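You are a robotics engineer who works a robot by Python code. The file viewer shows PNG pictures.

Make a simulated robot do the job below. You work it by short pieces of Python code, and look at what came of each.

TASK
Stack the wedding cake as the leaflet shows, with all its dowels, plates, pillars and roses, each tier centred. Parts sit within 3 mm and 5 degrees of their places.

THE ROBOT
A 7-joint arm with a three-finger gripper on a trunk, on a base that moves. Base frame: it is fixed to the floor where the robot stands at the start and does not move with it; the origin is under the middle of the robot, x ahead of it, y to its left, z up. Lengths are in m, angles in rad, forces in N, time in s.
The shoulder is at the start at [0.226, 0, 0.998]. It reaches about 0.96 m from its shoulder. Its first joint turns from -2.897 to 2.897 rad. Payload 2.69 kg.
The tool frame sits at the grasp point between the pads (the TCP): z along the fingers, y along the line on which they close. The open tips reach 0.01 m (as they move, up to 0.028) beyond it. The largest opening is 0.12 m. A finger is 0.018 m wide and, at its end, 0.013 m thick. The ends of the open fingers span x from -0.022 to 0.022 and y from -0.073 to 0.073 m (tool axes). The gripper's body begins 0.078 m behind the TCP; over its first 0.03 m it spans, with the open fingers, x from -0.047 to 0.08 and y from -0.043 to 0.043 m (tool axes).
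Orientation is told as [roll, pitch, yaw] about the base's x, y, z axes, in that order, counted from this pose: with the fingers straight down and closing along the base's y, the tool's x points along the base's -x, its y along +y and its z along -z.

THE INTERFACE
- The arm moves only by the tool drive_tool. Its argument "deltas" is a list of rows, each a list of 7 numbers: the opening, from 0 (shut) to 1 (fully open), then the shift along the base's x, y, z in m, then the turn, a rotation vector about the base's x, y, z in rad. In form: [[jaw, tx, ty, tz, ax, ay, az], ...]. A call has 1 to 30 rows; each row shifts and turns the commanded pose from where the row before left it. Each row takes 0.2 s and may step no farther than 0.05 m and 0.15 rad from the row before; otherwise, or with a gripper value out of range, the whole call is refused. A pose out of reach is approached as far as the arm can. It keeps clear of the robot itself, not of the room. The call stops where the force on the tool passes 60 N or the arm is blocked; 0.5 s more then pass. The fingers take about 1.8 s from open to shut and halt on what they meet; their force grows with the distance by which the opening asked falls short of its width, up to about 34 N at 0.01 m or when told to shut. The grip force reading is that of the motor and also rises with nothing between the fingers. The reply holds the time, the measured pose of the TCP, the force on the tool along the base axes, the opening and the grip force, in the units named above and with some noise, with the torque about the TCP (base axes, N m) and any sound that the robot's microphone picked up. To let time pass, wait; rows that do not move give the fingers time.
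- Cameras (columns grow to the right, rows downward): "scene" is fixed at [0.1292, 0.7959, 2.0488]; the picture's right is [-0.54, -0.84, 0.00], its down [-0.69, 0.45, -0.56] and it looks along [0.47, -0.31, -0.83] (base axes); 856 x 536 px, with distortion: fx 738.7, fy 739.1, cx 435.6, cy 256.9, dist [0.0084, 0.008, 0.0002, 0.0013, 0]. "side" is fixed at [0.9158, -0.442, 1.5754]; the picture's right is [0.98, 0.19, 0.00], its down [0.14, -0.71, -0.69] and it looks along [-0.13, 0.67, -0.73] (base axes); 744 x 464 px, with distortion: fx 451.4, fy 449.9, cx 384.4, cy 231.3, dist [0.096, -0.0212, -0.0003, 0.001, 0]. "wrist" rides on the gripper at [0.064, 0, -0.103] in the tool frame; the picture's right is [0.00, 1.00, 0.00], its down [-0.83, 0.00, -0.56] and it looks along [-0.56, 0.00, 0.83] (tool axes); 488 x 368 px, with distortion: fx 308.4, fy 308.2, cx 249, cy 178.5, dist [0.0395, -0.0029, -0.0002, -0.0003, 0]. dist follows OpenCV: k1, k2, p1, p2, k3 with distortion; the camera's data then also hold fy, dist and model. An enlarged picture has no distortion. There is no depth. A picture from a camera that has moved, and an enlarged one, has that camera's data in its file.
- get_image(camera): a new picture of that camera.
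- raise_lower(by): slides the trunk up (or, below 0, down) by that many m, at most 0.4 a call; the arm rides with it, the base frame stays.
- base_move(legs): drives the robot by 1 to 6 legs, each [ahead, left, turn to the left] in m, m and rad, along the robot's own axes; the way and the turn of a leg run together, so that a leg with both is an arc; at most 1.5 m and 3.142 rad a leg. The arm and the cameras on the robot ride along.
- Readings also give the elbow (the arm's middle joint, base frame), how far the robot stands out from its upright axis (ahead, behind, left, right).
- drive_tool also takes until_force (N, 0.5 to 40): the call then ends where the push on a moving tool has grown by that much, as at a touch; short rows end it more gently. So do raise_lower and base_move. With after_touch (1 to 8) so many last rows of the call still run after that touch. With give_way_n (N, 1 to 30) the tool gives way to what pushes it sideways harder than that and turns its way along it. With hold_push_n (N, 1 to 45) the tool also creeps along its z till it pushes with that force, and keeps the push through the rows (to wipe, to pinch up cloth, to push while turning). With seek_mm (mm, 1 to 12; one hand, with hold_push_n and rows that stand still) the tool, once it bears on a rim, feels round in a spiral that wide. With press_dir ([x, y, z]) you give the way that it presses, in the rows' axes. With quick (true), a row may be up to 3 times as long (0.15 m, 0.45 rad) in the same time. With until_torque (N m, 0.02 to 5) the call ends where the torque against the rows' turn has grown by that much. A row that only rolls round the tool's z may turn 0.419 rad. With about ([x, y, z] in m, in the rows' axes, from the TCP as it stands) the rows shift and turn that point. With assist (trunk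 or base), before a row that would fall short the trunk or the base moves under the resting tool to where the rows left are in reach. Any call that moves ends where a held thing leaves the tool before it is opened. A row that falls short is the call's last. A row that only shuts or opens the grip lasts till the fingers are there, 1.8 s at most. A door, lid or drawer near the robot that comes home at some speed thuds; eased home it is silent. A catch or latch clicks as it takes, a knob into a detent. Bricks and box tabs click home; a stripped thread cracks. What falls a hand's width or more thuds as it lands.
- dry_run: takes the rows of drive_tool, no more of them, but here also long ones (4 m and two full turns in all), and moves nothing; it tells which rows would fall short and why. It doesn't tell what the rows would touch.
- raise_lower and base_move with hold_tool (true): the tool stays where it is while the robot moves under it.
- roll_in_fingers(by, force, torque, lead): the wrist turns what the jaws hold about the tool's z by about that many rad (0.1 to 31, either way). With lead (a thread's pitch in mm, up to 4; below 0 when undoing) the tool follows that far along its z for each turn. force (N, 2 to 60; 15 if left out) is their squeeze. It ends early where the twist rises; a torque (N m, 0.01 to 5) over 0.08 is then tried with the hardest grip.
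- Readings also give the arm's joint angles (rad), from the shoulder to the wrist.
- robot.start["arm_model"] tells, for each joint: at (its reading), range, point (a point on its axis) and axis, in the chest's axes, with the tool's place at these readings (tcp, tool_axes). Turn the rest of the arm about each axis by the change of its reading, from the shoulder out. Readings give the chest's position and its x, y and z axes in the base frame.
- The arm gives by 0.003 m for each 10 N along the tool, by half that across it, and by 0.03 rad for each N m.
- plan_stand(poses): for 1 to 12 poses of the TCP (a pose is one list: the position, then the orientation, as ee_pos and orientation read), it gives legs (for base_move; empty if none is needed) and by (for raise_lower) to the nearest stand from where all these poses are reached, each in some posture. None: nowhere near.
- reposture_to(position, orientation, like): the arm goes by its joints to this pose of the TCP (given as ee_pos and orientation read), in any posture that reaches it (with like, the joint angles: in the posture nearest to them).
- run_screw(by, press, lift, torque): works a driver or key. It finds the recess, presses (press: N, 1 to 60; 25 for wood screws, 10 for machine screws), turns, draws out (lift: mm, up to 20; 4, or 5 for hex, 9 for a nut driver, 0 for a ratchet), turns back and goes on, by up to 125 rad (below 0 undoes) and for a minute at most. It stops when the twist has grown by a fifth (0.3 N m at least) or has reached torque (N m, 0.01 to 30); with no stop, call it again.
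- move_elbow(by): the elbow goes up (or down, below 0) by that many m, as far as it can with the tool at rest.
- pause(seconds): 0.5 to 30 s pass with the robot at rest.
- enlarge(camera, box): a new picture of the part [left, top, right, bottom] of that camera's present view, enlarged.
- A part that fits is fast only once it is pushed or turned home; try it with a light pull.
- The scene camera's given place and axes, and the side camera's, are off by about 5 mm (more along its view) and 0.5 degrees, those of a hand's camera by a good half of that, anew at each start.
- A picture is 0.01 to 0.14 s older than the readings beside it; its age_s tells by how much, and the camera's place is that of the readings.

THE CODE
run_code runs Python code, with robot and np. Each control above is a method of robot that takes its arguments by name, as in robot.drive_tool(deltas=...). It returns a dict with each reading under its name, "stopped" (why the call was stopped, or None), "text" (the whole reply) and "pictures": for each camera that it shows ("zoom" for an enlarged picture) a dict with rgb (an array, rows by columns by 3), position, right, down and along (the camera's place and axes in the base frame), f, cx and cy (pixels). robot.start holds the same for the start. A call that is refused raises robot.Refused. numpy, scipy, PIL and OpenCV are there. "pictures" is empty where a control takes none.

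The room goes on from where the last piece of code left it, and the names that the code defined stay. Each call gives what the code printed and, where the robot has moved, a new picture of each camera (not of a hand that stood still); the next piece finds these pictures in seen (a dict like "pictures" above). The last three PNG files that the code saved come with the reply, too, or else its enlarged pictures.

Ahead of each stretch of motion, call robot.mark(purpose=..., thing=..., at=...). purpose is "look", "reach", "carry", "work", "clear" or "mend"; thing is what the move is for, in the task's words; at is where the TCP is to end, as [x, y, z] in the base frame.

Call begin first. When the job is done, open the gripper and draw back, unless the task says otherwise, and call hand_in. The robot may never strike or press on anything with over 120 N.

Request:
begin()

```text
The code runs in /workdir/runs/start0.
time: 0.0
ee_pos: [0.4802, 0.1311, 1.0643]
orientation: [0.001, -0.002, 0.0]
force: [0.3, 0.2, -0.6]
torque: [0.0, -0.03, -0.03]
finger_gap: 0.12
finger_force: 0.0
joint angles: [0.679, 1.892, -0.808, 2.112, -0.845, 1.981, -1.421]
elbow: [0.5036, -0.1889, 1.134]
trunk travel left (down, up): [-0.575, 0.038]
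robot x, y, heading: [-0.0025, 0.0023, 0.0]
stands out: [0.572, 0.306, 0.306, 0.306]
chest position: [0.1278, 0.001, 0.9978]
chest axes: [[1.0, 0.0, 0.0], [0.0, 1.0, 0.0], [0.0, 0.0, 1.0]]
at 0 s; pictures: scene, wrist, side
```

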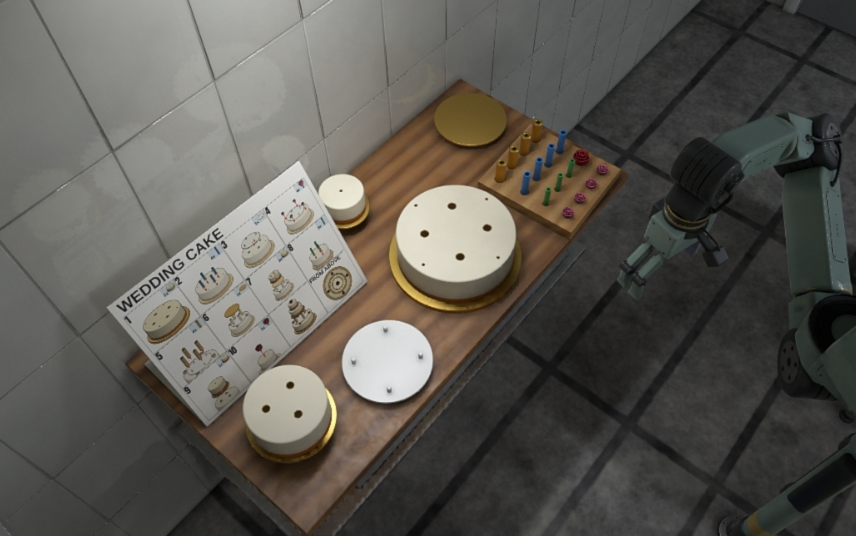

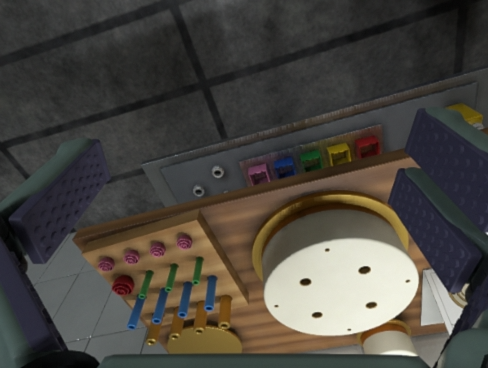

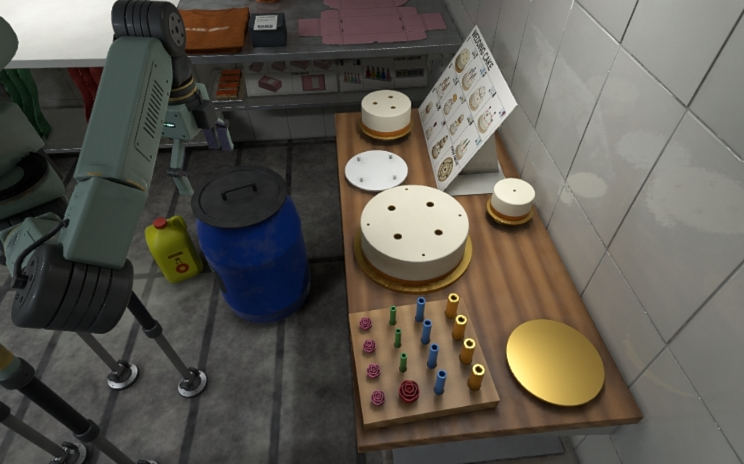

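```python
from PIL import Image
import cv2
print(robot.start.keys())
print(robot.start['arm_model'])
for k,v in robot.start['pictures'].items():
    print(k, {a:b for a,b in v.items() if a!='rgb'})
r=robot.enlarge(camera='scene', box=[100,150,380,430])
print(r['text'])
z=r['pictures']['zoom']
print({a:b for a,b in z.items() if a!='rgb'}, z['rgb'].shape)
```

```text
dict_keys(['stopped', 'text', 'time', 'ee_pos', 'orientation', 'force', 'torque', 'finger_gap', 'finger_force', 'joint angles', 'elbow', 'trunk travel left (down, up)', 'robot x, y, heading', 'stands out', 'chest position', 'chest axes', 'pictures', 'arm_model'])
{'at': [0.67928, 1.89229, -0.80739, 2.1122, -0.84474, 1.98147, -1.42122], 'range': [[-2.86234, 2.86234], [-1.15192, 2.16421], [-2.56563, 2.56563], [0.03491, 2.56563], [-2.86234, 2.86234], [-2.00713, 2.00713], [-3.00197, 3.00197]], 'point': [[0.1, 0.0, 0.1], [0.1, 0.0, 0.0], [0.1797, -0.0644, 0.0341], [0.3758, -0.1899, 0.1369], [0.3875, -0.0908, 0.2044], [0.3539, 0.1311, 0.3021], [0.3539, 0.1311, 0.2321]], 'axis': [[0.0, 0.0, -1.0], [-0.6282, -0.778, 0.0], [0.7382, -0.5961, 0.316], [-0.612, -0.3944, 0.6855], [-0.137, 0.9065, 0.3993], [-0.9888, -0.1494, -0.0002], [0.0002, 0.0001, -1.0]], 'slides': [False, False, False, False, False, False, False], 'tcp': [0.3539, 0.1312, 0.0667], 'tool_axes': [[-1.0, -0.0003, -0.0002], [-0.0003, 1.0, 0.0001], [0.0002, 0.0001, -1.0]]}
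scene {'position': array([0.1292, 0.7959, 2.0488]), 'right': array([-0.5427, -0.8399,  0.    ]), 'down': array([-0.6938,  0.4483, -0.5636]), 'along': array([ 0.4734, -0.3059, -0.8261]), 'f': 738.7, 'cx': 435.6, 'cy': 256.9, 'fy': 739.1, 'dist': array([0.0084, 0.008 , 0.0002, 0.0013, 0.    ]), 'model': 'radial', 'age_s': 0.029}
wrist {'position': array([0.416 , 0.132 , 1.1682]), 'right': array([-4.2e-03,  1.0e+00,  4.0e-04]), 'down': array([0.8316, 0.0033, 0.5554]), 'along': array([ 0.5554,  0.0026, -0.8316]), 'f': 308.4, 'cx': 249.0, 'cy': 178.5, 'fy': 308.2, 'dist': array([ 0.0395, -0.0029, -0.0002, -0.0003,  0.    ]), 'model': 'radial', 'age_s': 0.05}
side {'position': array([ 0.9158, -0.442 ,  1.5754]), 'right': array([0.9819, 0.1893, 0.    ]), 'down': array([ 0.1376, -0.7137, -0.6868]), 'along': array([-0.13  ,  0.6744, -0.7268]), 'f': 451.4, 'cx': 384.4, 'cy': 231.3, 'fy': 449.9, 'dist': array([ 0.096 , -0.0212, -0.0003,  0.001 ,  0.    ]), 'model': 'radial', 'age_s': 0.021}
1.92 times; it has an f, cx and cy of its own
{'position': array([0.1292, 0.7959, 2.0488]), 'right': array([-0.5427, -0.8399,  0.    ]), 'down': array([-0.6938,  0.4483, -0.5636]), 'along': array([ 0.4734, -0.3059, -0.8261]), 'f': 1416.7, 'cx': 802.9, 'cy': 204.8, 'age_s': 0.029} (537, 856, 3)
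at 0 s; pictures: 002_zoom.png
```

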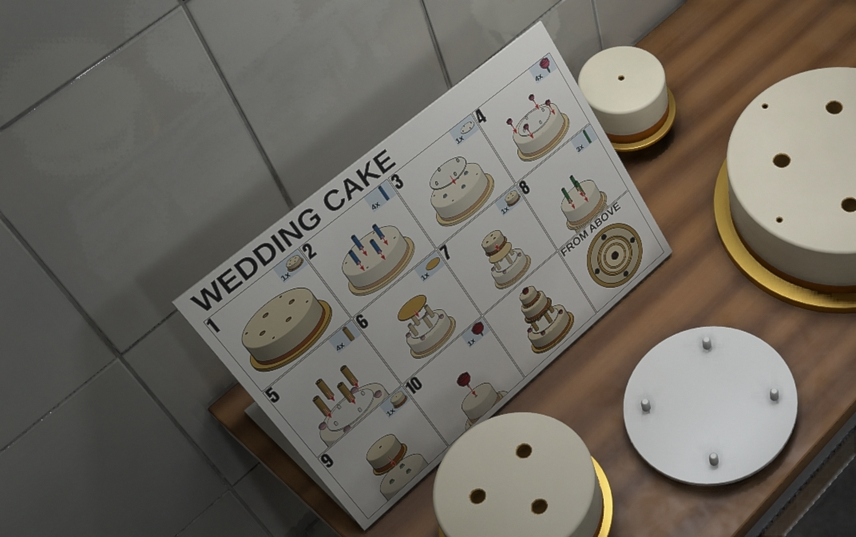

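```python
def zoom(cam, box):
    return robot.enlarge(camera=cam, box=list(box))['pictures']['zoom']
def ray(p,u,v):
    x=(u-p['cx'])/p['f']; y=(v-p['cy'])/p.get('fy',p['f'])
    if 'dist' in p and p['dist'] is not None:
        K=np.array([[p['f'],0,p['cx']],[0,p.get('fy',p['f']),p['cy']],[0,0,1]])
        x,y=cv2.undistortPoints(np.array([[[u,v]]],float),K,np.array(p['dist'],float))[0,0]
    d=np.array(p['right'])*x+np.array(p['down'])*y+np.array(p['along'])
    return np.array(p['position'],float), d/np.linalg.norm(d)
def proj(p,P):
    P=np.atleast_2d(np.array(P,float))-np.array(p['position'])
    X=np.stack([P@p['right'],P@p['down'],P@p['along']],1)
    x=X[:,0]/X[:,2]; y=X[:,1]/X[:,2]
    if 'dist' in p and p['dist'] is not None:
        k1,k2,p1,p2,k3=p['dist']; r2=x*x+y*y
        rad=1+k1*r2+k2*r2**2+k3*r2**3
        x,y=x*rad+2*p1*x*y+p2*(r2+2*x*x), y*rad+p1*(r2+2*y*y)+2*p2*x*y
    return np.stack([x*p['f']+p['cx'],y*p.get('fy',p['f'])+p['cy']],1)
def atz(p,u,v,z):
    o,d=ray(p,u,v); return o+d*(z-o[2])/d[2]
def tri(obs):
    A=np.zeros((3,3));b=np.zeros(3);rs=[]
    for p,u,v in obs:
        o,d=ray(p,u,v); M=np.eye(3)-np.outer(d,d); A+=M;b+=M@o;rs.append((o,M))
    X=np.linalg.solve(A,b)
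    return X,[float(np.linalg.norm(M@(X-o))) for o,M in rs]
S0=robot.start['pictures']['scene']; D0=robot.start['pictures']['side']; W0=robot.start['pictures']['wrist']
# mosaic of zooms -> rectified leaflet
src=np.array([[108,307],[300,161],[368,281],[206,426]],np.float32)
Wd,Hd=1800,1280
dst=np.array([[0,0],[Wd,0],[Wd,Hd],[0,Hd]],np.float32)
H=cv2.getPerspectiveTransform(dst,src)
uu,vv=np.meshgrid(np.arange(Wd),np.arange(Hd))
pts=cv2.perspectiveTransform(np.stack([uu,vv],-1).reshape(-1,1,2).astype(np.float32),H).reshape(-1,2)
dirs=np.stack([(pts[:,0]-S0['cx'])/S0['f'],(pts[:,1]-S0['cy'])/S0['f']],1)
out=np.zeros((Hd,Wd,3),np.uint8)
for x0 in (100,235):
  for y0 in (155,225,295,350):
    z=zoom('scene',[x0,y0,x0+142,y0+89])
    mx=(dirs[:,0]*z['f']+z['cx']).reshape(Hd,Wd).astype(np.float32); my=(dirs[:,1]*z['f']+z['cy']).reshape(Hd,Wd).astype(np.float32)
    im=cv2.remap(z['rgb'],mx,my,cv2.INTER_CUBIC)
    m=(mx>2)&(mx<z['rgb'].shape[1]-3)&(my>2)&(my<z['rgb'].shape[0]-3)
    out[m]=im[m]
out2=np.clip(out.astype(float)*1.5,0,255).astype(np.uint8)
Image.fromarray(out2).save('leaf.png')
```

```text
at 0 s; pictures: leaf.png
```

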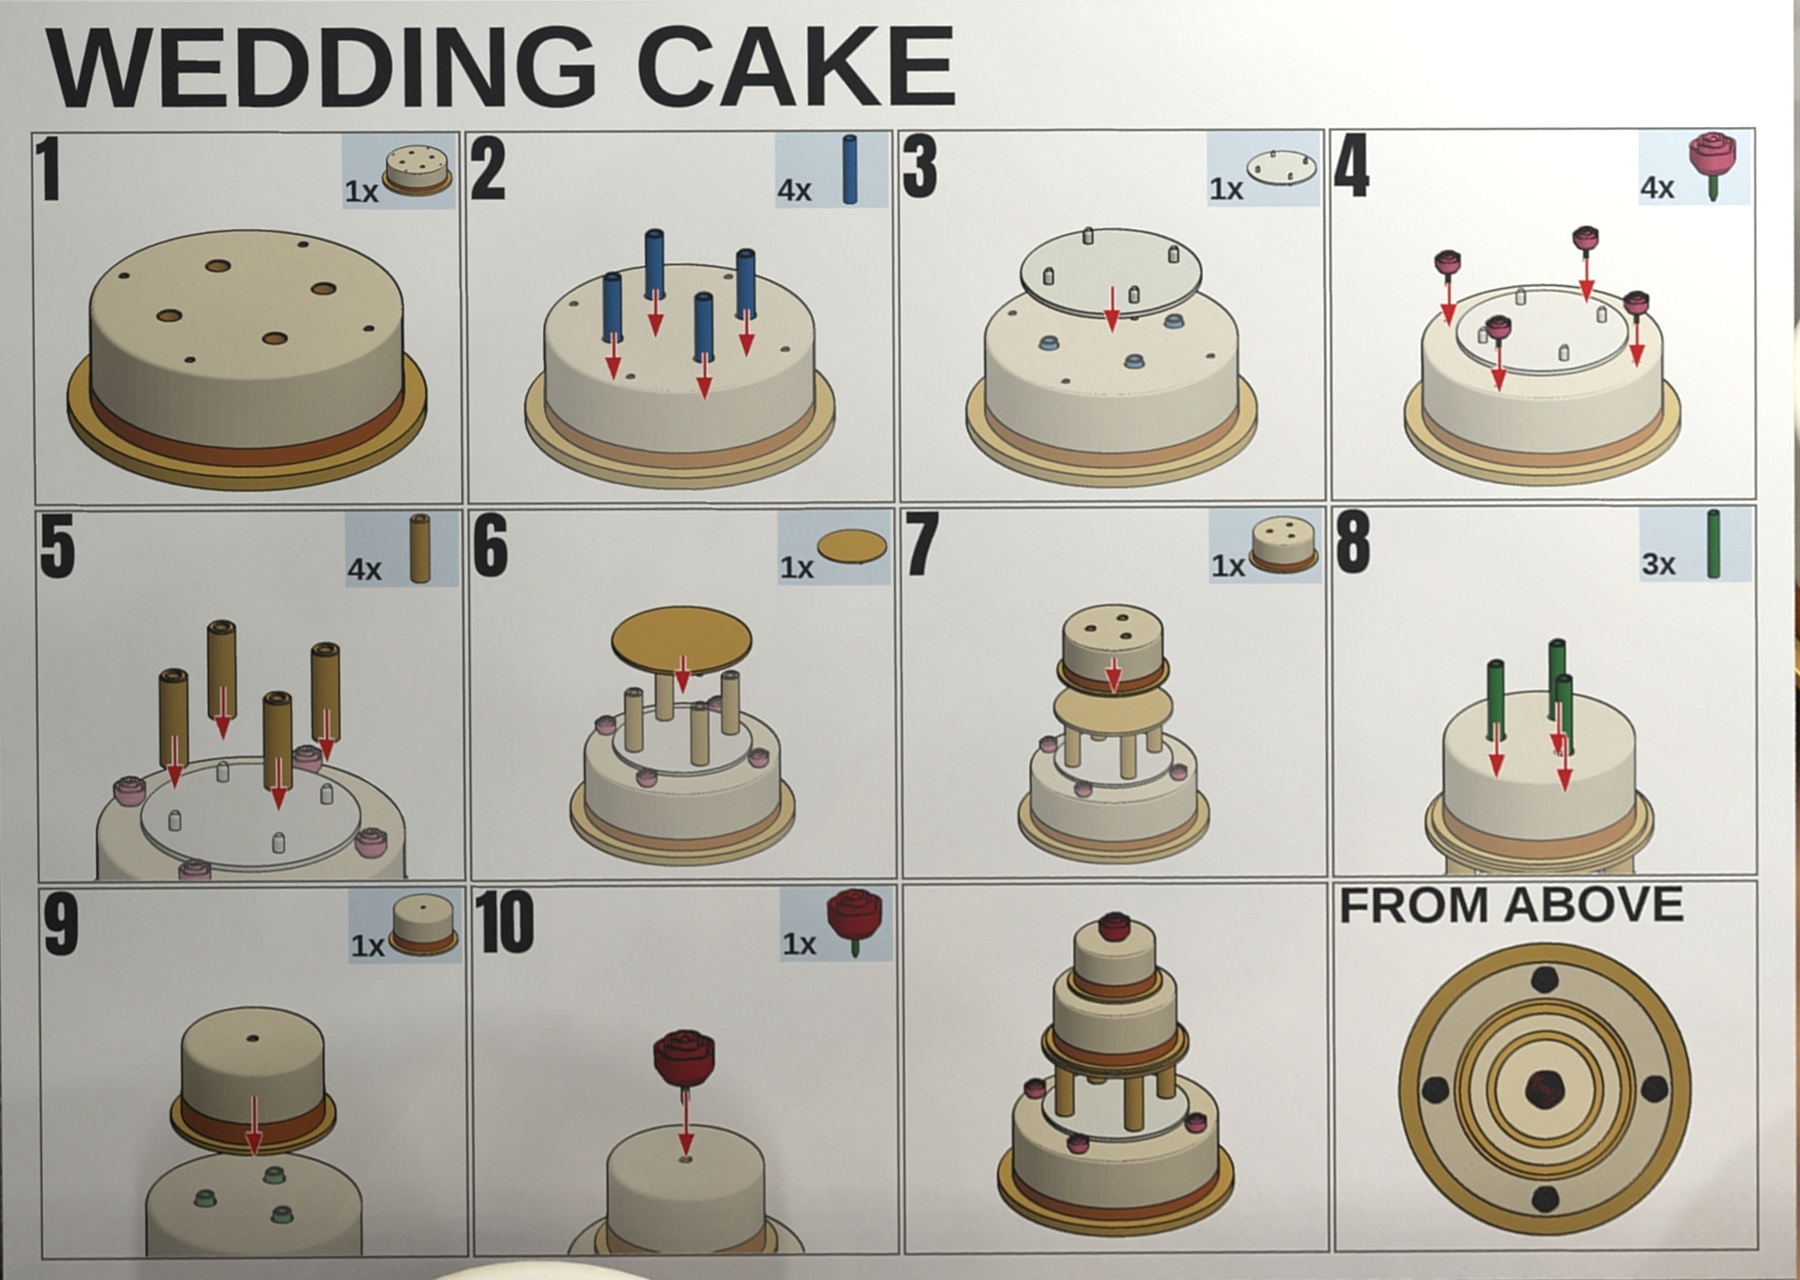

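```python
Z={}
Z['d_tray']=zoom('side',[335,280,515,430])
Z['d_gold']=zoom('side',[490,310,630,420])
Z['d_big']=zoom('side',[340,175,490,300])
```

```text
at 0 s; pictures: 011_zoom.png, 012_zoom.png, 013_zoom.png
```

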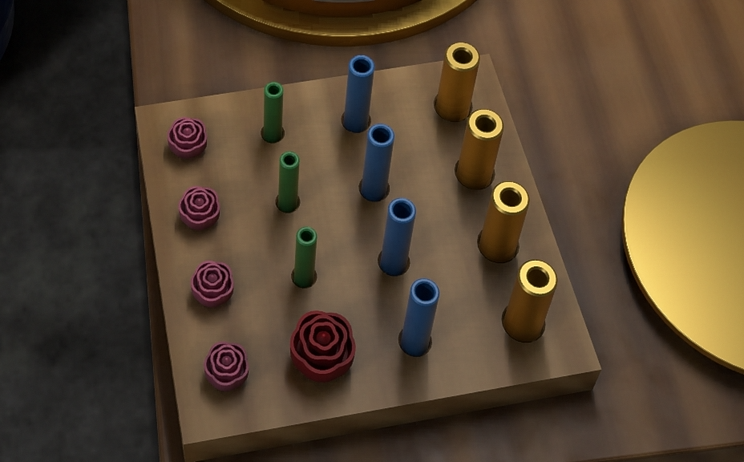

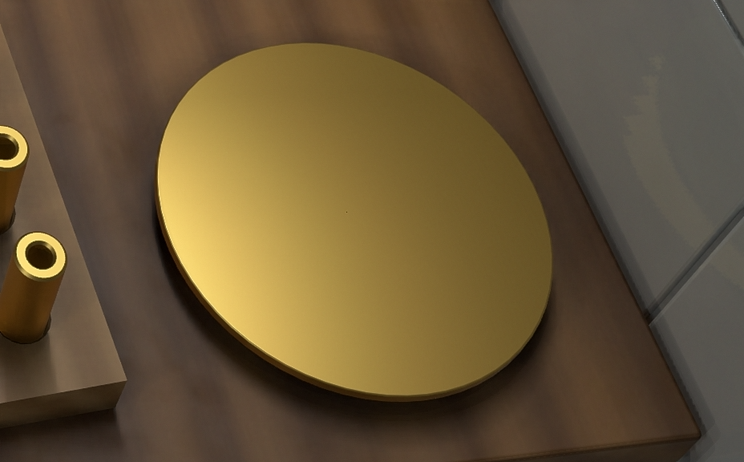

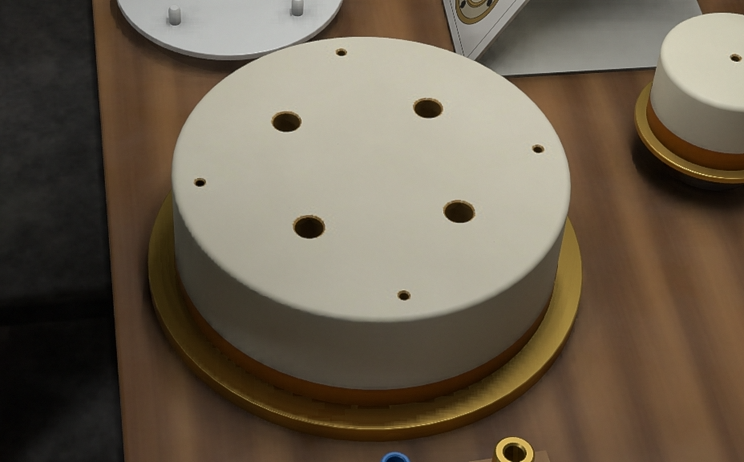

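```python
Z['d_white']=zoom('side',[320,135,444,212])
Z['d_mid']=zoom('side',[325,80,449,157])
Z['d_top']=zoom('side',[450,165,574,242])
```

```text
at 0 s; pictures: 014_zoom.png, 015_zoom.png, 016_zoom.png
```

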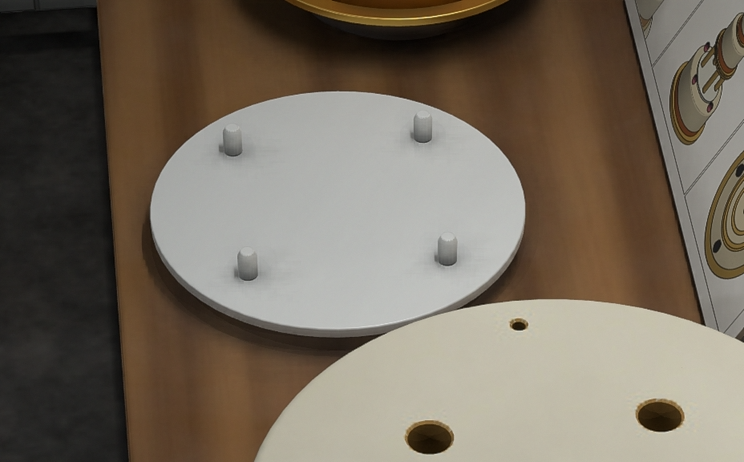

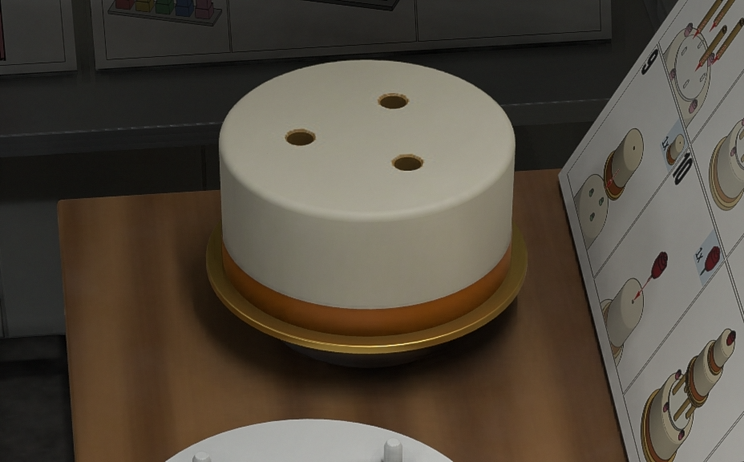

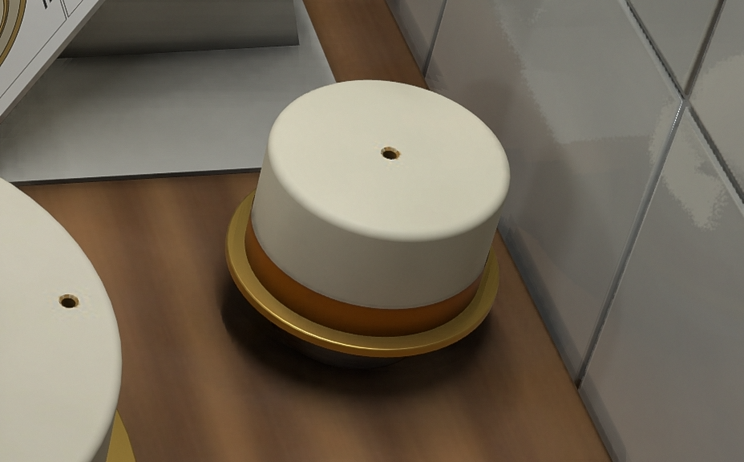

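```python
Z['s_tray']=zoom('scene',[470,110,635,245])
Z['s_gold']=zoom('scene',[400,75,543,164])
Z['s_big']=zoom('scene',[380,175,530,320])
```

```text
at 0 s; pictures: 017_zoom.png, 018_zoom.png, 019_zoom.png
```

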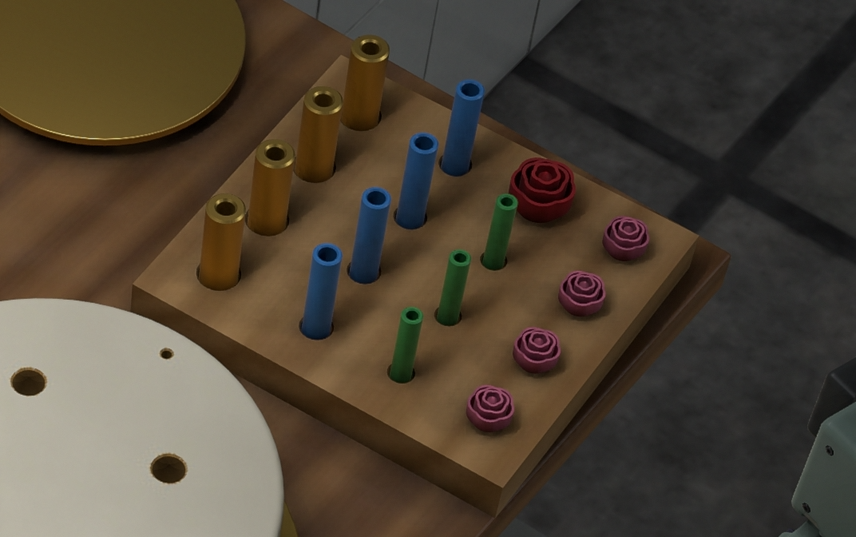

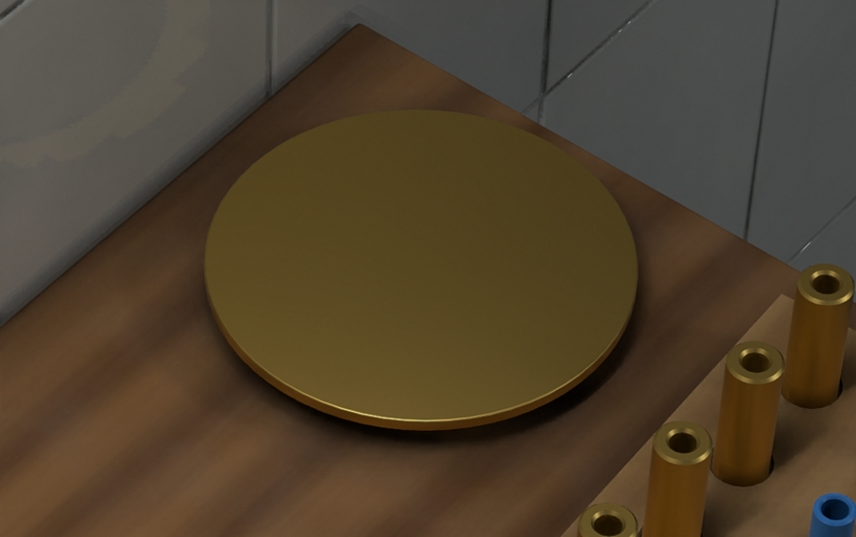

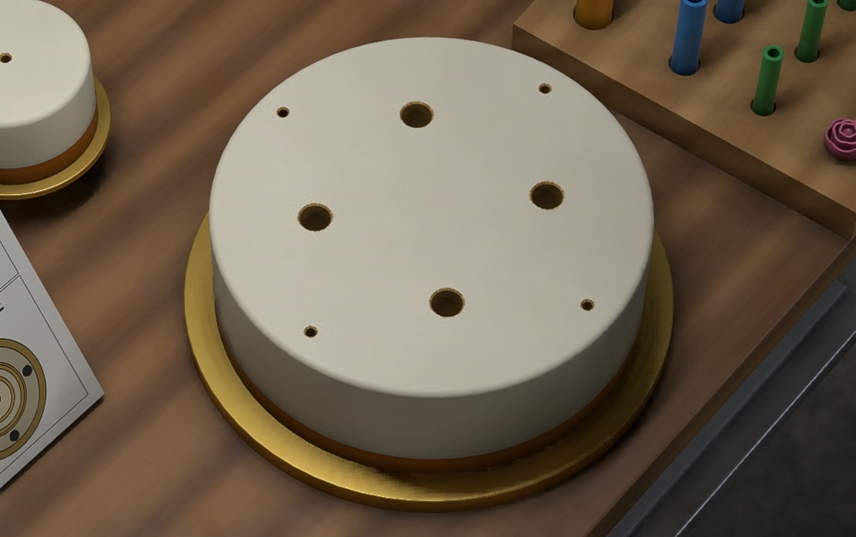

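```python
Z['s_white']=zoom('scene',[315,315,460,410])
Z['s_mid']=zoom('scene',[220,358,365,470])
Z['s_top']=zoom('scene',[275,160,418,249])
```

```text
at 0 s; pictures: 020_zoom.png, 021_zoom.png, 022_zoom.png
```

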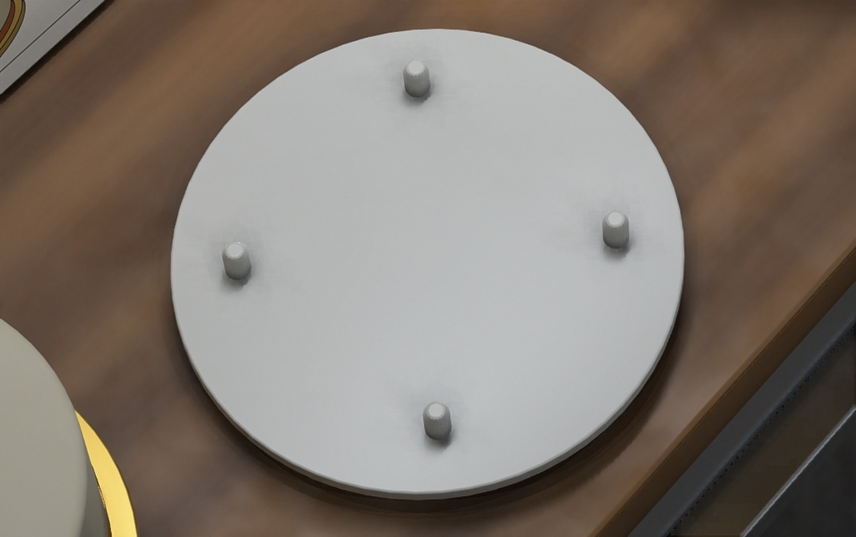

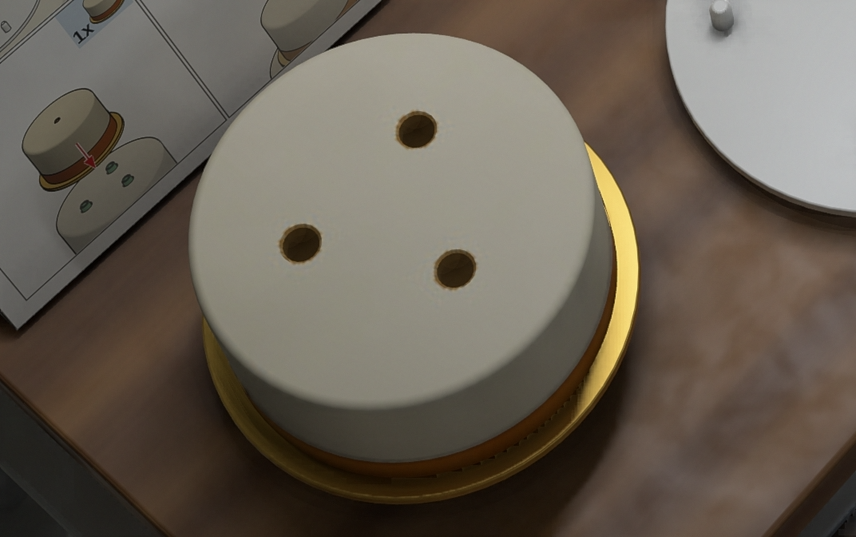

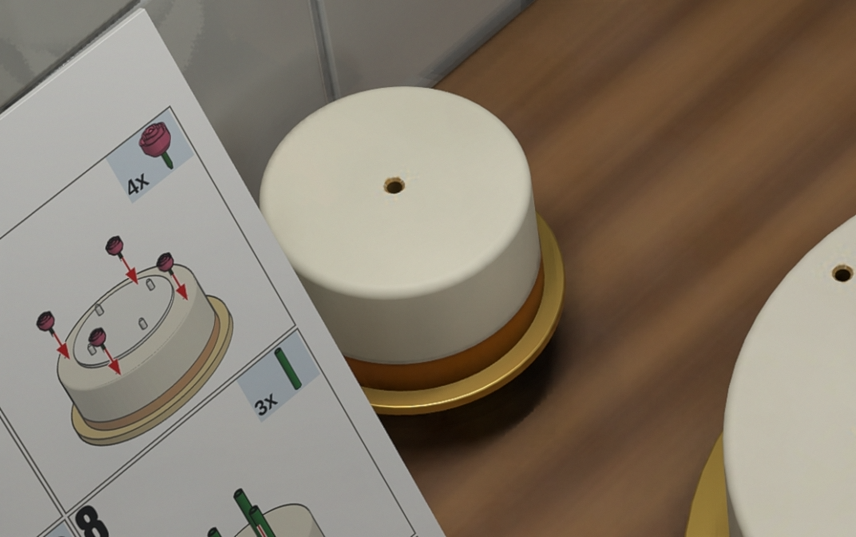

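```python
np.set_printoptions(precision=4,suppress=True,linewidth=150)
corr={
'gold1':(('s_tray',225,208),('d_tray',462,54)),
'gold2':(('s_tray',275,153),('d_tray',485,122)),
'gold3':(('s_tray',323,99),('d_tray',510.5,196)),
'gold4':(('s_tray',370,47.5),('d_tray',538,275)),
'blue1':(('s_tray',326.5,253.5),('d_tray',361.5,65)),
'blue2':(('s_tray',376,197.5),('d_tray',380.5,135)),
'blue3':(('s_tray',423.5,143),('d_tray',401.5,209.5)),
'blue4':(('s_tray',470,89.5),('d_tray',424.5,290.5)),
'green1':(('s_tray',411.5,315.5),('d_tray',273.5,89)),
'green2':(('s_tray',459.5,258),('d_tray',289,159.5)),
'green3':(('s_tray',506.5,201.5),('d_tray',306,235.5)),
'pink1':(('s_tray',493,400),('d_tray',187,130)),
'pink2':(('s_tray',539,342),('d_tray',199,200)),
'pink3':(('s_tray',585,285),('d_tray',212,276)),
'pink4':(('s_tray',628,231),('d_tray',226,359)),
'red':(('s_tray',546,176),('d_tray',323,336)),
'hA':(('s_big',416.5,114.5),('d_big',459.5,211.5)),
'hB':(('s_big',546.5,195.5),('d_big',309,226.5)),
'hC':(('s_big',447,302.5),('d_big',286.5,121.5)),
'hD':(('s_big',315.5,217),('d_big',428,108)),
'rA':(('s_big',545,89),('d_big',404,295.5)),
'rB':(('s_big',587.5,305),('d_big',200,182.5)),
'rC':(('s_big',310.5,331.5),('d_big',341.5,52)),
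'rD':(('s_big',282.5,112.5),('d_big',538,149)),
'pegA':(('s_white',416,66),('d_white',447.5,237)),
'pegB':(('s_white',616.5,217),('d_white',247,252)),
'pegC':(('s_white',436.5,409),('d_white',232,128)),
'pegD':(('s_white',235,248),('d_white',423,115)),
'mA':(('s_mid',416.5,130),('d_mid',407.5,162.5)),
'mB':(('s_mid',455.5,269),('d_mid',300,137)),
'mC':(('s_mid',300.5,243.5),('d_mid',393.5,101)),
'top':(('s_top',394.5,185.5),('d_top',390,153.5)),
'trayc1':(('s_tray',502,487),('d_tray',135,106)),
'trayc2':(('s_tray',698,236),('d_tray',184,444)),
'trayc3':(('s_tray',133,286),('d_tray',490,54)),
'trayc4':(('s_tray',343,56),('d_tray',600,370)),
'tablec1':(('s_gold',358,24),('d_gold',700,435)),
}
P={}
for k,obs in corr.items():
    X,res=tri([(Z[n],u,v) for n,u,v in obs]); P[k]=X
    print(k,X,np.round(res,4))
```

```text
gold1 [0.9523 0.0929 0.8389] [0.0013 0.0013]
gold2 [0.9703 0.0458 0.8385] [0.0014 0.0014]
gold3 [ 0.9888 -0.0014  0.8381] [0.0015 0.0015]
gold4 [ 1.0069 -0.0481  0.8378] [0.0012 0.0012]
blue1 [0.8919 0.069  0.8445] [0.002 0.002]
blue2 [0.9098 0.0218 0.8437] [0.002 0.002]
blue3 [ 0.9278 -0.0249  0.8434] [0.0019 0.0019]
blue4 [ 0.9459 -0.0717  0.8434] [0.0018 0.0018]
green1 [0.8402 0.0494 0.8322] [0.0021 0.0021]
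green2 [0.8582 0.0024 0.8316] [0.0023 0.0023]
green3 [ 0.8763 -0.0448  0.8315] [0.0023 0.0023]
pink1 [0.7884 0.0293 0.8009] [0.0021 0.0021]
pink2 [ 0.8064 -0.0172  0.8003] [0.0022 0.0022]
pink3 [ 0.8243 -0.0644  0.8001] [0.0021 0.0021]
pink4 [ 0.8424 -0.111   0.7986] [0.0023 0.0023]
red [ 0.894  -0.0918  0.8079] [0.002 0.002]
hA [0.9047 0.2536 0.848 ] [0.0012 0.0012]
hB [0.8187 0.2248 0.848 ] [0.0018 0.0018]
hC [0.7893 0.3103 0.8487] [0.0016 0.0016]
hD [0.8751 0.3391 0.8488] [0.0011 0.0011]
rA [0.8809 0.1824 0.8473] [0.0015 0.0015]
rB [0.7474 0.2481 0.8482] [0.002 0.002]
rC [0.8129 0.3814 0.8494] [0.0013 0.0013]
rD [0.9466 0.3158 0.8481] [0.0009 0.0009]
pegA [0.7637 0.5001 0.7911] [0.0016 0.0016]
pegB [0.6775 0.4729 0.7911] [0.002 0.002]
pegC [0.6504 0.5592 0.7919] [0.0019 0.0019]
pegD [0.7367 0.586  0.7918] [0.0016 0.0016]
mA [0.719 0.715 0.862] [0.0011 0.0011]
mB [0.6632 0.7273 0.8625] [0.0012 0.0012]
mC [0.702  0.7693 0.8624] [0.0009 0.0009]
top [1.067  0.4264 0.8469] [0.0001 0.0001]
trayc1 [0.7484 0.0513 0.7837] [0.0026 0.0026]
trayc2 [ 0.8278 -0.155   0.781 ] [0.0027 0.0027]
trayc3 [0.9729 0.1372 0.7819] [0.0005 0.0005]
trayc4 [ 1.0515 -0.0699  0.7809] [0.0011 0.0011]
tablec1 [ 1.2993 -0.0337  0.7515] [0.0004 0.0004]
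at 0 s; pictures: none, as the robot has not moved
```

```python
Z['s_hand']=zoom('scene',[595,190,760,310])
Z['d_hand']=zoom('side',[130,80,270,205])
im=Image.fromarray(np.clip(Z['s_hand']['rgb']*1.8,0,255).astype(np.uint8)); im.save('a.png')
im=Image.fromarray(np.clip(Z['d_hand']['rgb']*1.8,0,255).astype(np.uint8)); im.save('b.png')
Z['w0']=zoom('wrist',[0,0,488,368])
Image.fromarray(np.clip(W0['rgb']*1.6,0,255).astype(np.uint8)).resize((1464,1104),Image.BICUBIC).save('c.png')
```

```text
at 0 s; pictures: a.png, b.png, c.png
```

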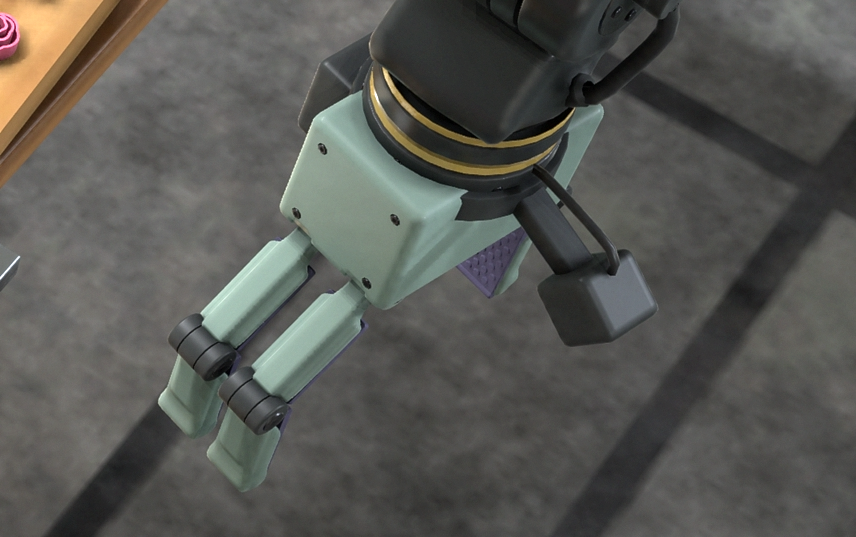

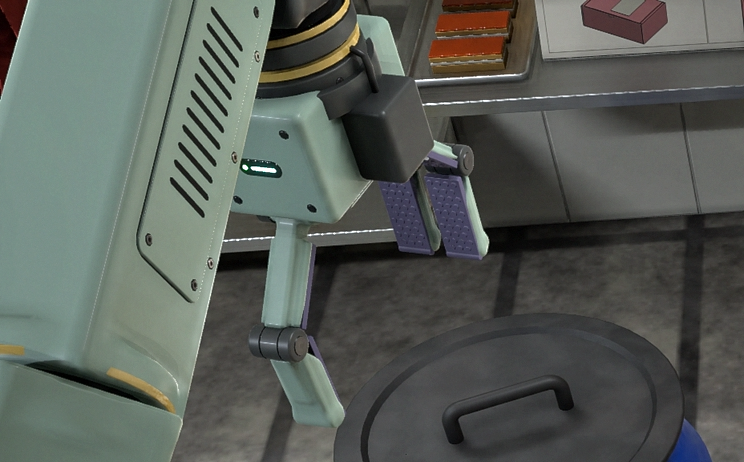

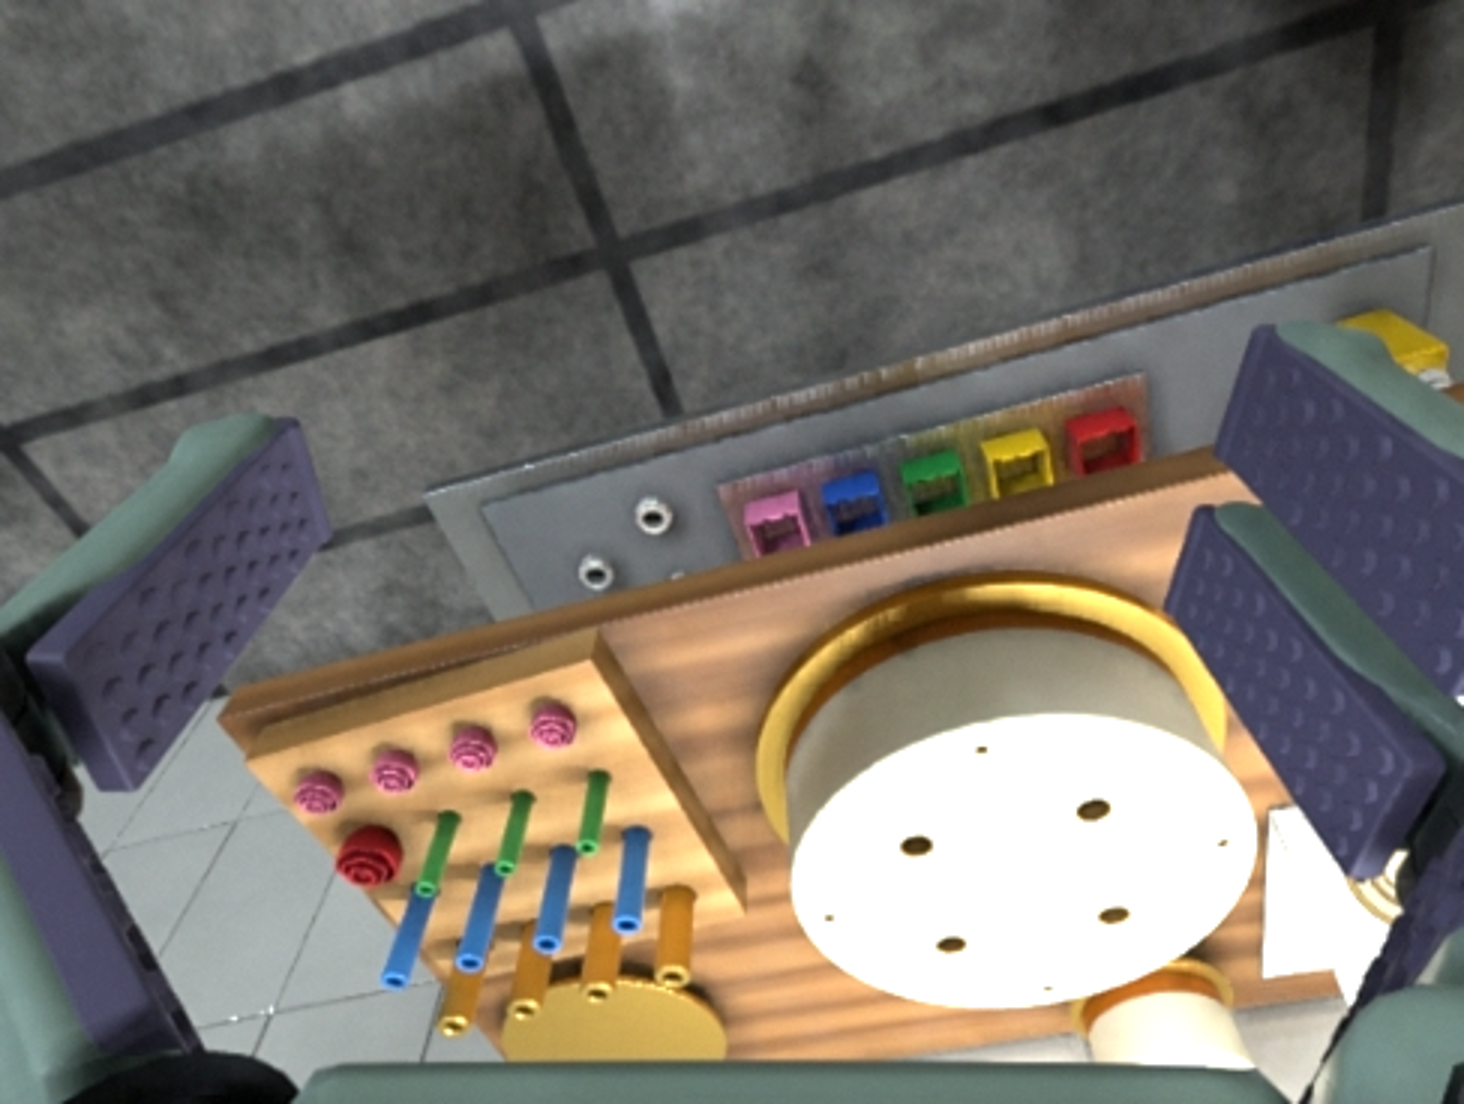

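```python
from scipy.optimize import least_squares
from scipy.spatial.transform import Rotation as Rot
def fitcirc(obs,x0,fixz=None):
    # obs: list of (pic, [(u,v),...]) points on a horizontal circle
    def f(x):
        out=[]
        for p,pts in obs:
            for u,v in pts:
                X=atz(p,u,v,x[2] if fixz is None else fixz)
                out.append(np.hypot(X[0]-x[0],X[1]-x[1])-x[3])
        return np.array(out)
    s=least_squares(f,x0); return s.x,np.abs(s.fun).max()
print('gold',fitcirc([(Z['s_gold'],[(205,262),(420,110),(638,270),(420,420),(270,155),(570,157),(290,388)]),(Z['d_gold'],[(157,180),(305,43),(552,262),(395,396),(450,92),(200,290)])],[1.15,0.03,0.78,0.085]))
print('white',fitcirc([(Z['s_white'],[(171,265),(436,29),(684,255),(425,493),(250,95),(610,92)]),(Z['d_white'],[(151,212),(340,91),(525,210),(335,329)])],[0.7,0.53,0.78,0.085]))
print('mid board',fitcirc([(Z['s_mid'],[(638,265),(395,497),(204,340),(612,168)]),(Z['d_mid'],[(207,260),(527,255),(370,346)])],[0.7,0.73,0.79,0.08]))
print('top board',fitcirc([(Z['s_top'],[(565,282),(405,406),(520,369)]),(Z['d_top'],[(226,243),(498,280),(380,350)])],[1.06,0.43,0.79,0.055]))
print('big board',fitcirc([(Z['s_big'],[(184,297),(674,293),(432,501)]),(Z['d_big'],[(149,258),(582,262),(365,428)])],[0.85,0.28,0.76,0.135]))
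print('big top',fitcirc([(Z['s_big'],[(210,210),(430,37),(654,215)]),(Z['d_big'],[(172,178),(365,37),(571,185)])],[0.85,0.28,0.76,0.135],fixz=0.846))
print('mid top',fitcirc([(Z['s_mid'],[(189,240),(410,33),(280,80),(540,85)]),(Z['d_mid'],[(219,145),(370,60),(515,142)])],[0.7,0.73,0.79,0.08],fixz=0.860))
print('top top',fitcirc([(Z['s_top'],[(260,200),(405,86),(532,190)]),(Z['d_top'],[(267,145),(372,80),(510,175)])],[1.06,0.43,0.79,0.055],fixz=0.844))
# table corners
for nm,(p,u,v) in dict(FR=(S0,629,173),FL=(S0,309,529),BL=(S0,127,361),BR=(S0,460,79),dFR=(D0,358,448),dFL=(D0,335,113),dBR=(D0,642,417)).items():
    print(nm,atz(p,u,v,0.751))
for nm,(p,u,v) in dict(lbl=(S0,206,426),lbr=(S0,368,281)).items(): print(nm,atz(p,u,v,0.753))
print(tri([(S0,300,161),(D0,517,105)]),tri([(S0,108,307),(D0,477,25)]))
```

```text
gold (array([1.1521, 0.0351, 0.7724, 0.0866]), np.float64(0.0014968270186066918))
white (array([0.7075, 0.5302, 0.7772, 0.0868]), np.float64(0.0021959230512287736))
mid board (array([0.6952, 0.7367, 0.7938, 0.0811]), np.float64(0.0019058307435272231))
top board (array([1.0668, 0.4256, 0.791 , 0.0556]), np.float64(0.0008321382457624482))
big board (array([0.8471, 0.2813, 0.7686, 0.1396]), np.float64(0.001895711214775997))
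big top (array([0.8466, 0.2823, 0.7781, 0.122 ]), np.float64(0.0017540326569972786))
mid top (array([0.6938, 0.738 , 0.79  , 0.0728]), np.float64(0.001566206861429817))
top top (array([1.0666, 0.4267, 0.7926, 0.0483]), np.float64(0.0009819721833739595))
FR [ 0.8277 -0.1853  0.751 ]
FL [0.5202 0.7995 0.751 ]
BL [0.9928 0.9506 0.751 ]
BR [ 1.2991 -0.0337  0.751 ]
dFR [ 0.8205 -0.1859  0.751 ]
dFL [0.5053 0.8228 0.751 ]
dBR [ 1.2975 -0.0337  0.751 ]
lbl [0.7852 0.8741 0.753 ]
lbr [0.8971 0.4669 0.753 ]
(array([1.0341, 0.5101, 1.0228]), [0.0010222743527082728, 0.0010222743527082579]) (array([0.9212, 0.9111, 1.0252]), [0.001620789016704021, 0.0016207890167042281])
at 0 s; pictures: none, as the robot has not moved
```

```python
r=robot.get_image(camera='wrist'); print(r.keys()); print(r['text'])
L=[]
for i in range(6):
    r=robot.pause(seconds=0.5)
    print(r['ee_pos'],r['orientation'],r['force'],r['robot x, y, heading'],r['chest position'],r['joint angles'])
print(r['text'])
for i in range(4):
    p=robot.get_image(camera='wrist')['pictures']['wrist']; print(p['position'],p['along'],p['right'])
print('barrel bottom',atz(D0,265,322,0),atz(D0,308,285,0),atz(D0,222,295,0), 'can',atz(D0,180,280,0))
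print('lid',[atz(D0,u,v,0.55) for u,v in [(190,205),(286,187),(240,167),(238,226)]])
print('feet',atz(D0,122,376,0.02),atz(D0,192,384,0.02),atz(S0,735,527,0.02))
print('shelf',atz(D0,200,150,0),atz(D0,330,140,0))
```

```text
dict_keys(['stopped', 'text', 'taken', 'pictures'])
taken
[0.4803, 0.1311, 1.0643] [0.001, -0.002, 0.0] [-0.6, 0.6, -0.3] [-0.0025, 0.0023, 0.0] [0.1278, 0.001, 0.9978] [0.679, 1.892, -0.808, 2.112, -0.845, 1.981, -1.421]
[0.4802, 0.1311, 1.0643] [0.001, -0.002, 0.0] [-0.4, -0.3, -0.5] [-0.0025, 0.0023, 0.0] [0.1278, 0.001, 0.9978] [0.679, 1.892, -0.808, 2.112, -0.845, 1.981, -1.421]
[0.4803, 0.1311, 1.0643] [0.001, -0.002, 0.0] [0.8, 0.6, 0.3] [-0.0025, 0.0023, 0.0] [0.1278, 0.001, 0.9978] [0.679, 1.892, -0.808, 2.112, -0.845, 1.981, -1.421]
[0.4803, 0.1311, 1.0643] [0.001, -0.002, 0.0] [0.1, 0.2, 0.1] [-0.0025, 0.0023, 0.0] [0.1278, 0.001, 0.9978] [0.679, 1.892, -0.808, 2.112, -0.845, 1.981, -1.421]
[0.4803, 0.1311, 1.0643] [0.001, -0.002, 0.0] [0.4, 0.8, -0.6] [-0.0025, 0.0023, 0.0] [0.1278, 0.001, 0.9978] [0.679, 1.892, -0.808, 2.112, -0.845, 1.981, -1.421]
[0.4802, 0.1311, 1.0643] [0.001, -0.002, 0.0] [0.0, -0.4, 0.1] [-0.0025, 0.0023, 0.0] [0.1278, 0.001, 0.9978] [0.679, 1.892, -0.808, 2.112, -0.845, 1.981, -1.421]
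time: 3.1
ee_pos: [0.4802, 0.1311, 1.0643]
orientation: [0.001, -0.002, 0.0]
force: [0.0, -0.4, 0.1]
mean force: [-0.01, 0.11, -0.05]
torque: [0.03, -0.01, -0.01]
finger_gap: 0.12
finger_force: 0.0
joint angles: [0.679, 1.892, -0.808, 2.112, -0.845, 1.981, -1.421]
elbow: [0.5036, -0.1889, 1.134]
trunk travel left (down, up): [-0.575, 0.038]
robot x, y, heading: [-0.0025, 0.0023, 0.0]
stands out: [0.572, 0.306, 0.306, 0.306]
chest position: [0.1278, 0.001, 0.9978]
chest axes: [[1.0, 0.0, 0.0], [0.0, 1.0, 0.0], [0.0, 0.0, 1.0]]
[0.416  0.132  1.1682] [ 0.5554  0.0027 -0.8316] [-0.0042  1.      0.0004]
[0.416  0.132  1.1682] [ 0.5554  0.0027 -0.8316] [-0.0042  1.      0.0004]
[0.416  0.132  1.1682] [ 0.5554  0.0027 -0.8316] [-0.0042  1.      0.0004]
[0.416  0.132  1.1682] [ 0.5554  0.0027 -0.8316] [-0.0042  1.      0.0004]
barrel bottom [0.2596 0.4373 0.    ] [ 0.3716  0.6445 -0.    ] [0.0357 0.5293 0.    ] can [-0.1719  0.5709  0.    ]
lid [array([0.0889, 0.5056, 0.55  ]), array([0.3615, 0.6514, 0.55  ]), array([0.1662, 0.7229, 0.55  ]), array([0.2777, 0.4451, 0.55  ])]
feet [-0.1415  0.1304  0.02  ] [0.112  0.1432 0.02  ] [ 0.1335 -0.1513  0.02  ]
shelf [-0.5143  1.4467  0.    ] [0.1777 1.6896 0.    ]
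at 3 s; pictures: scene, wrist, side
```

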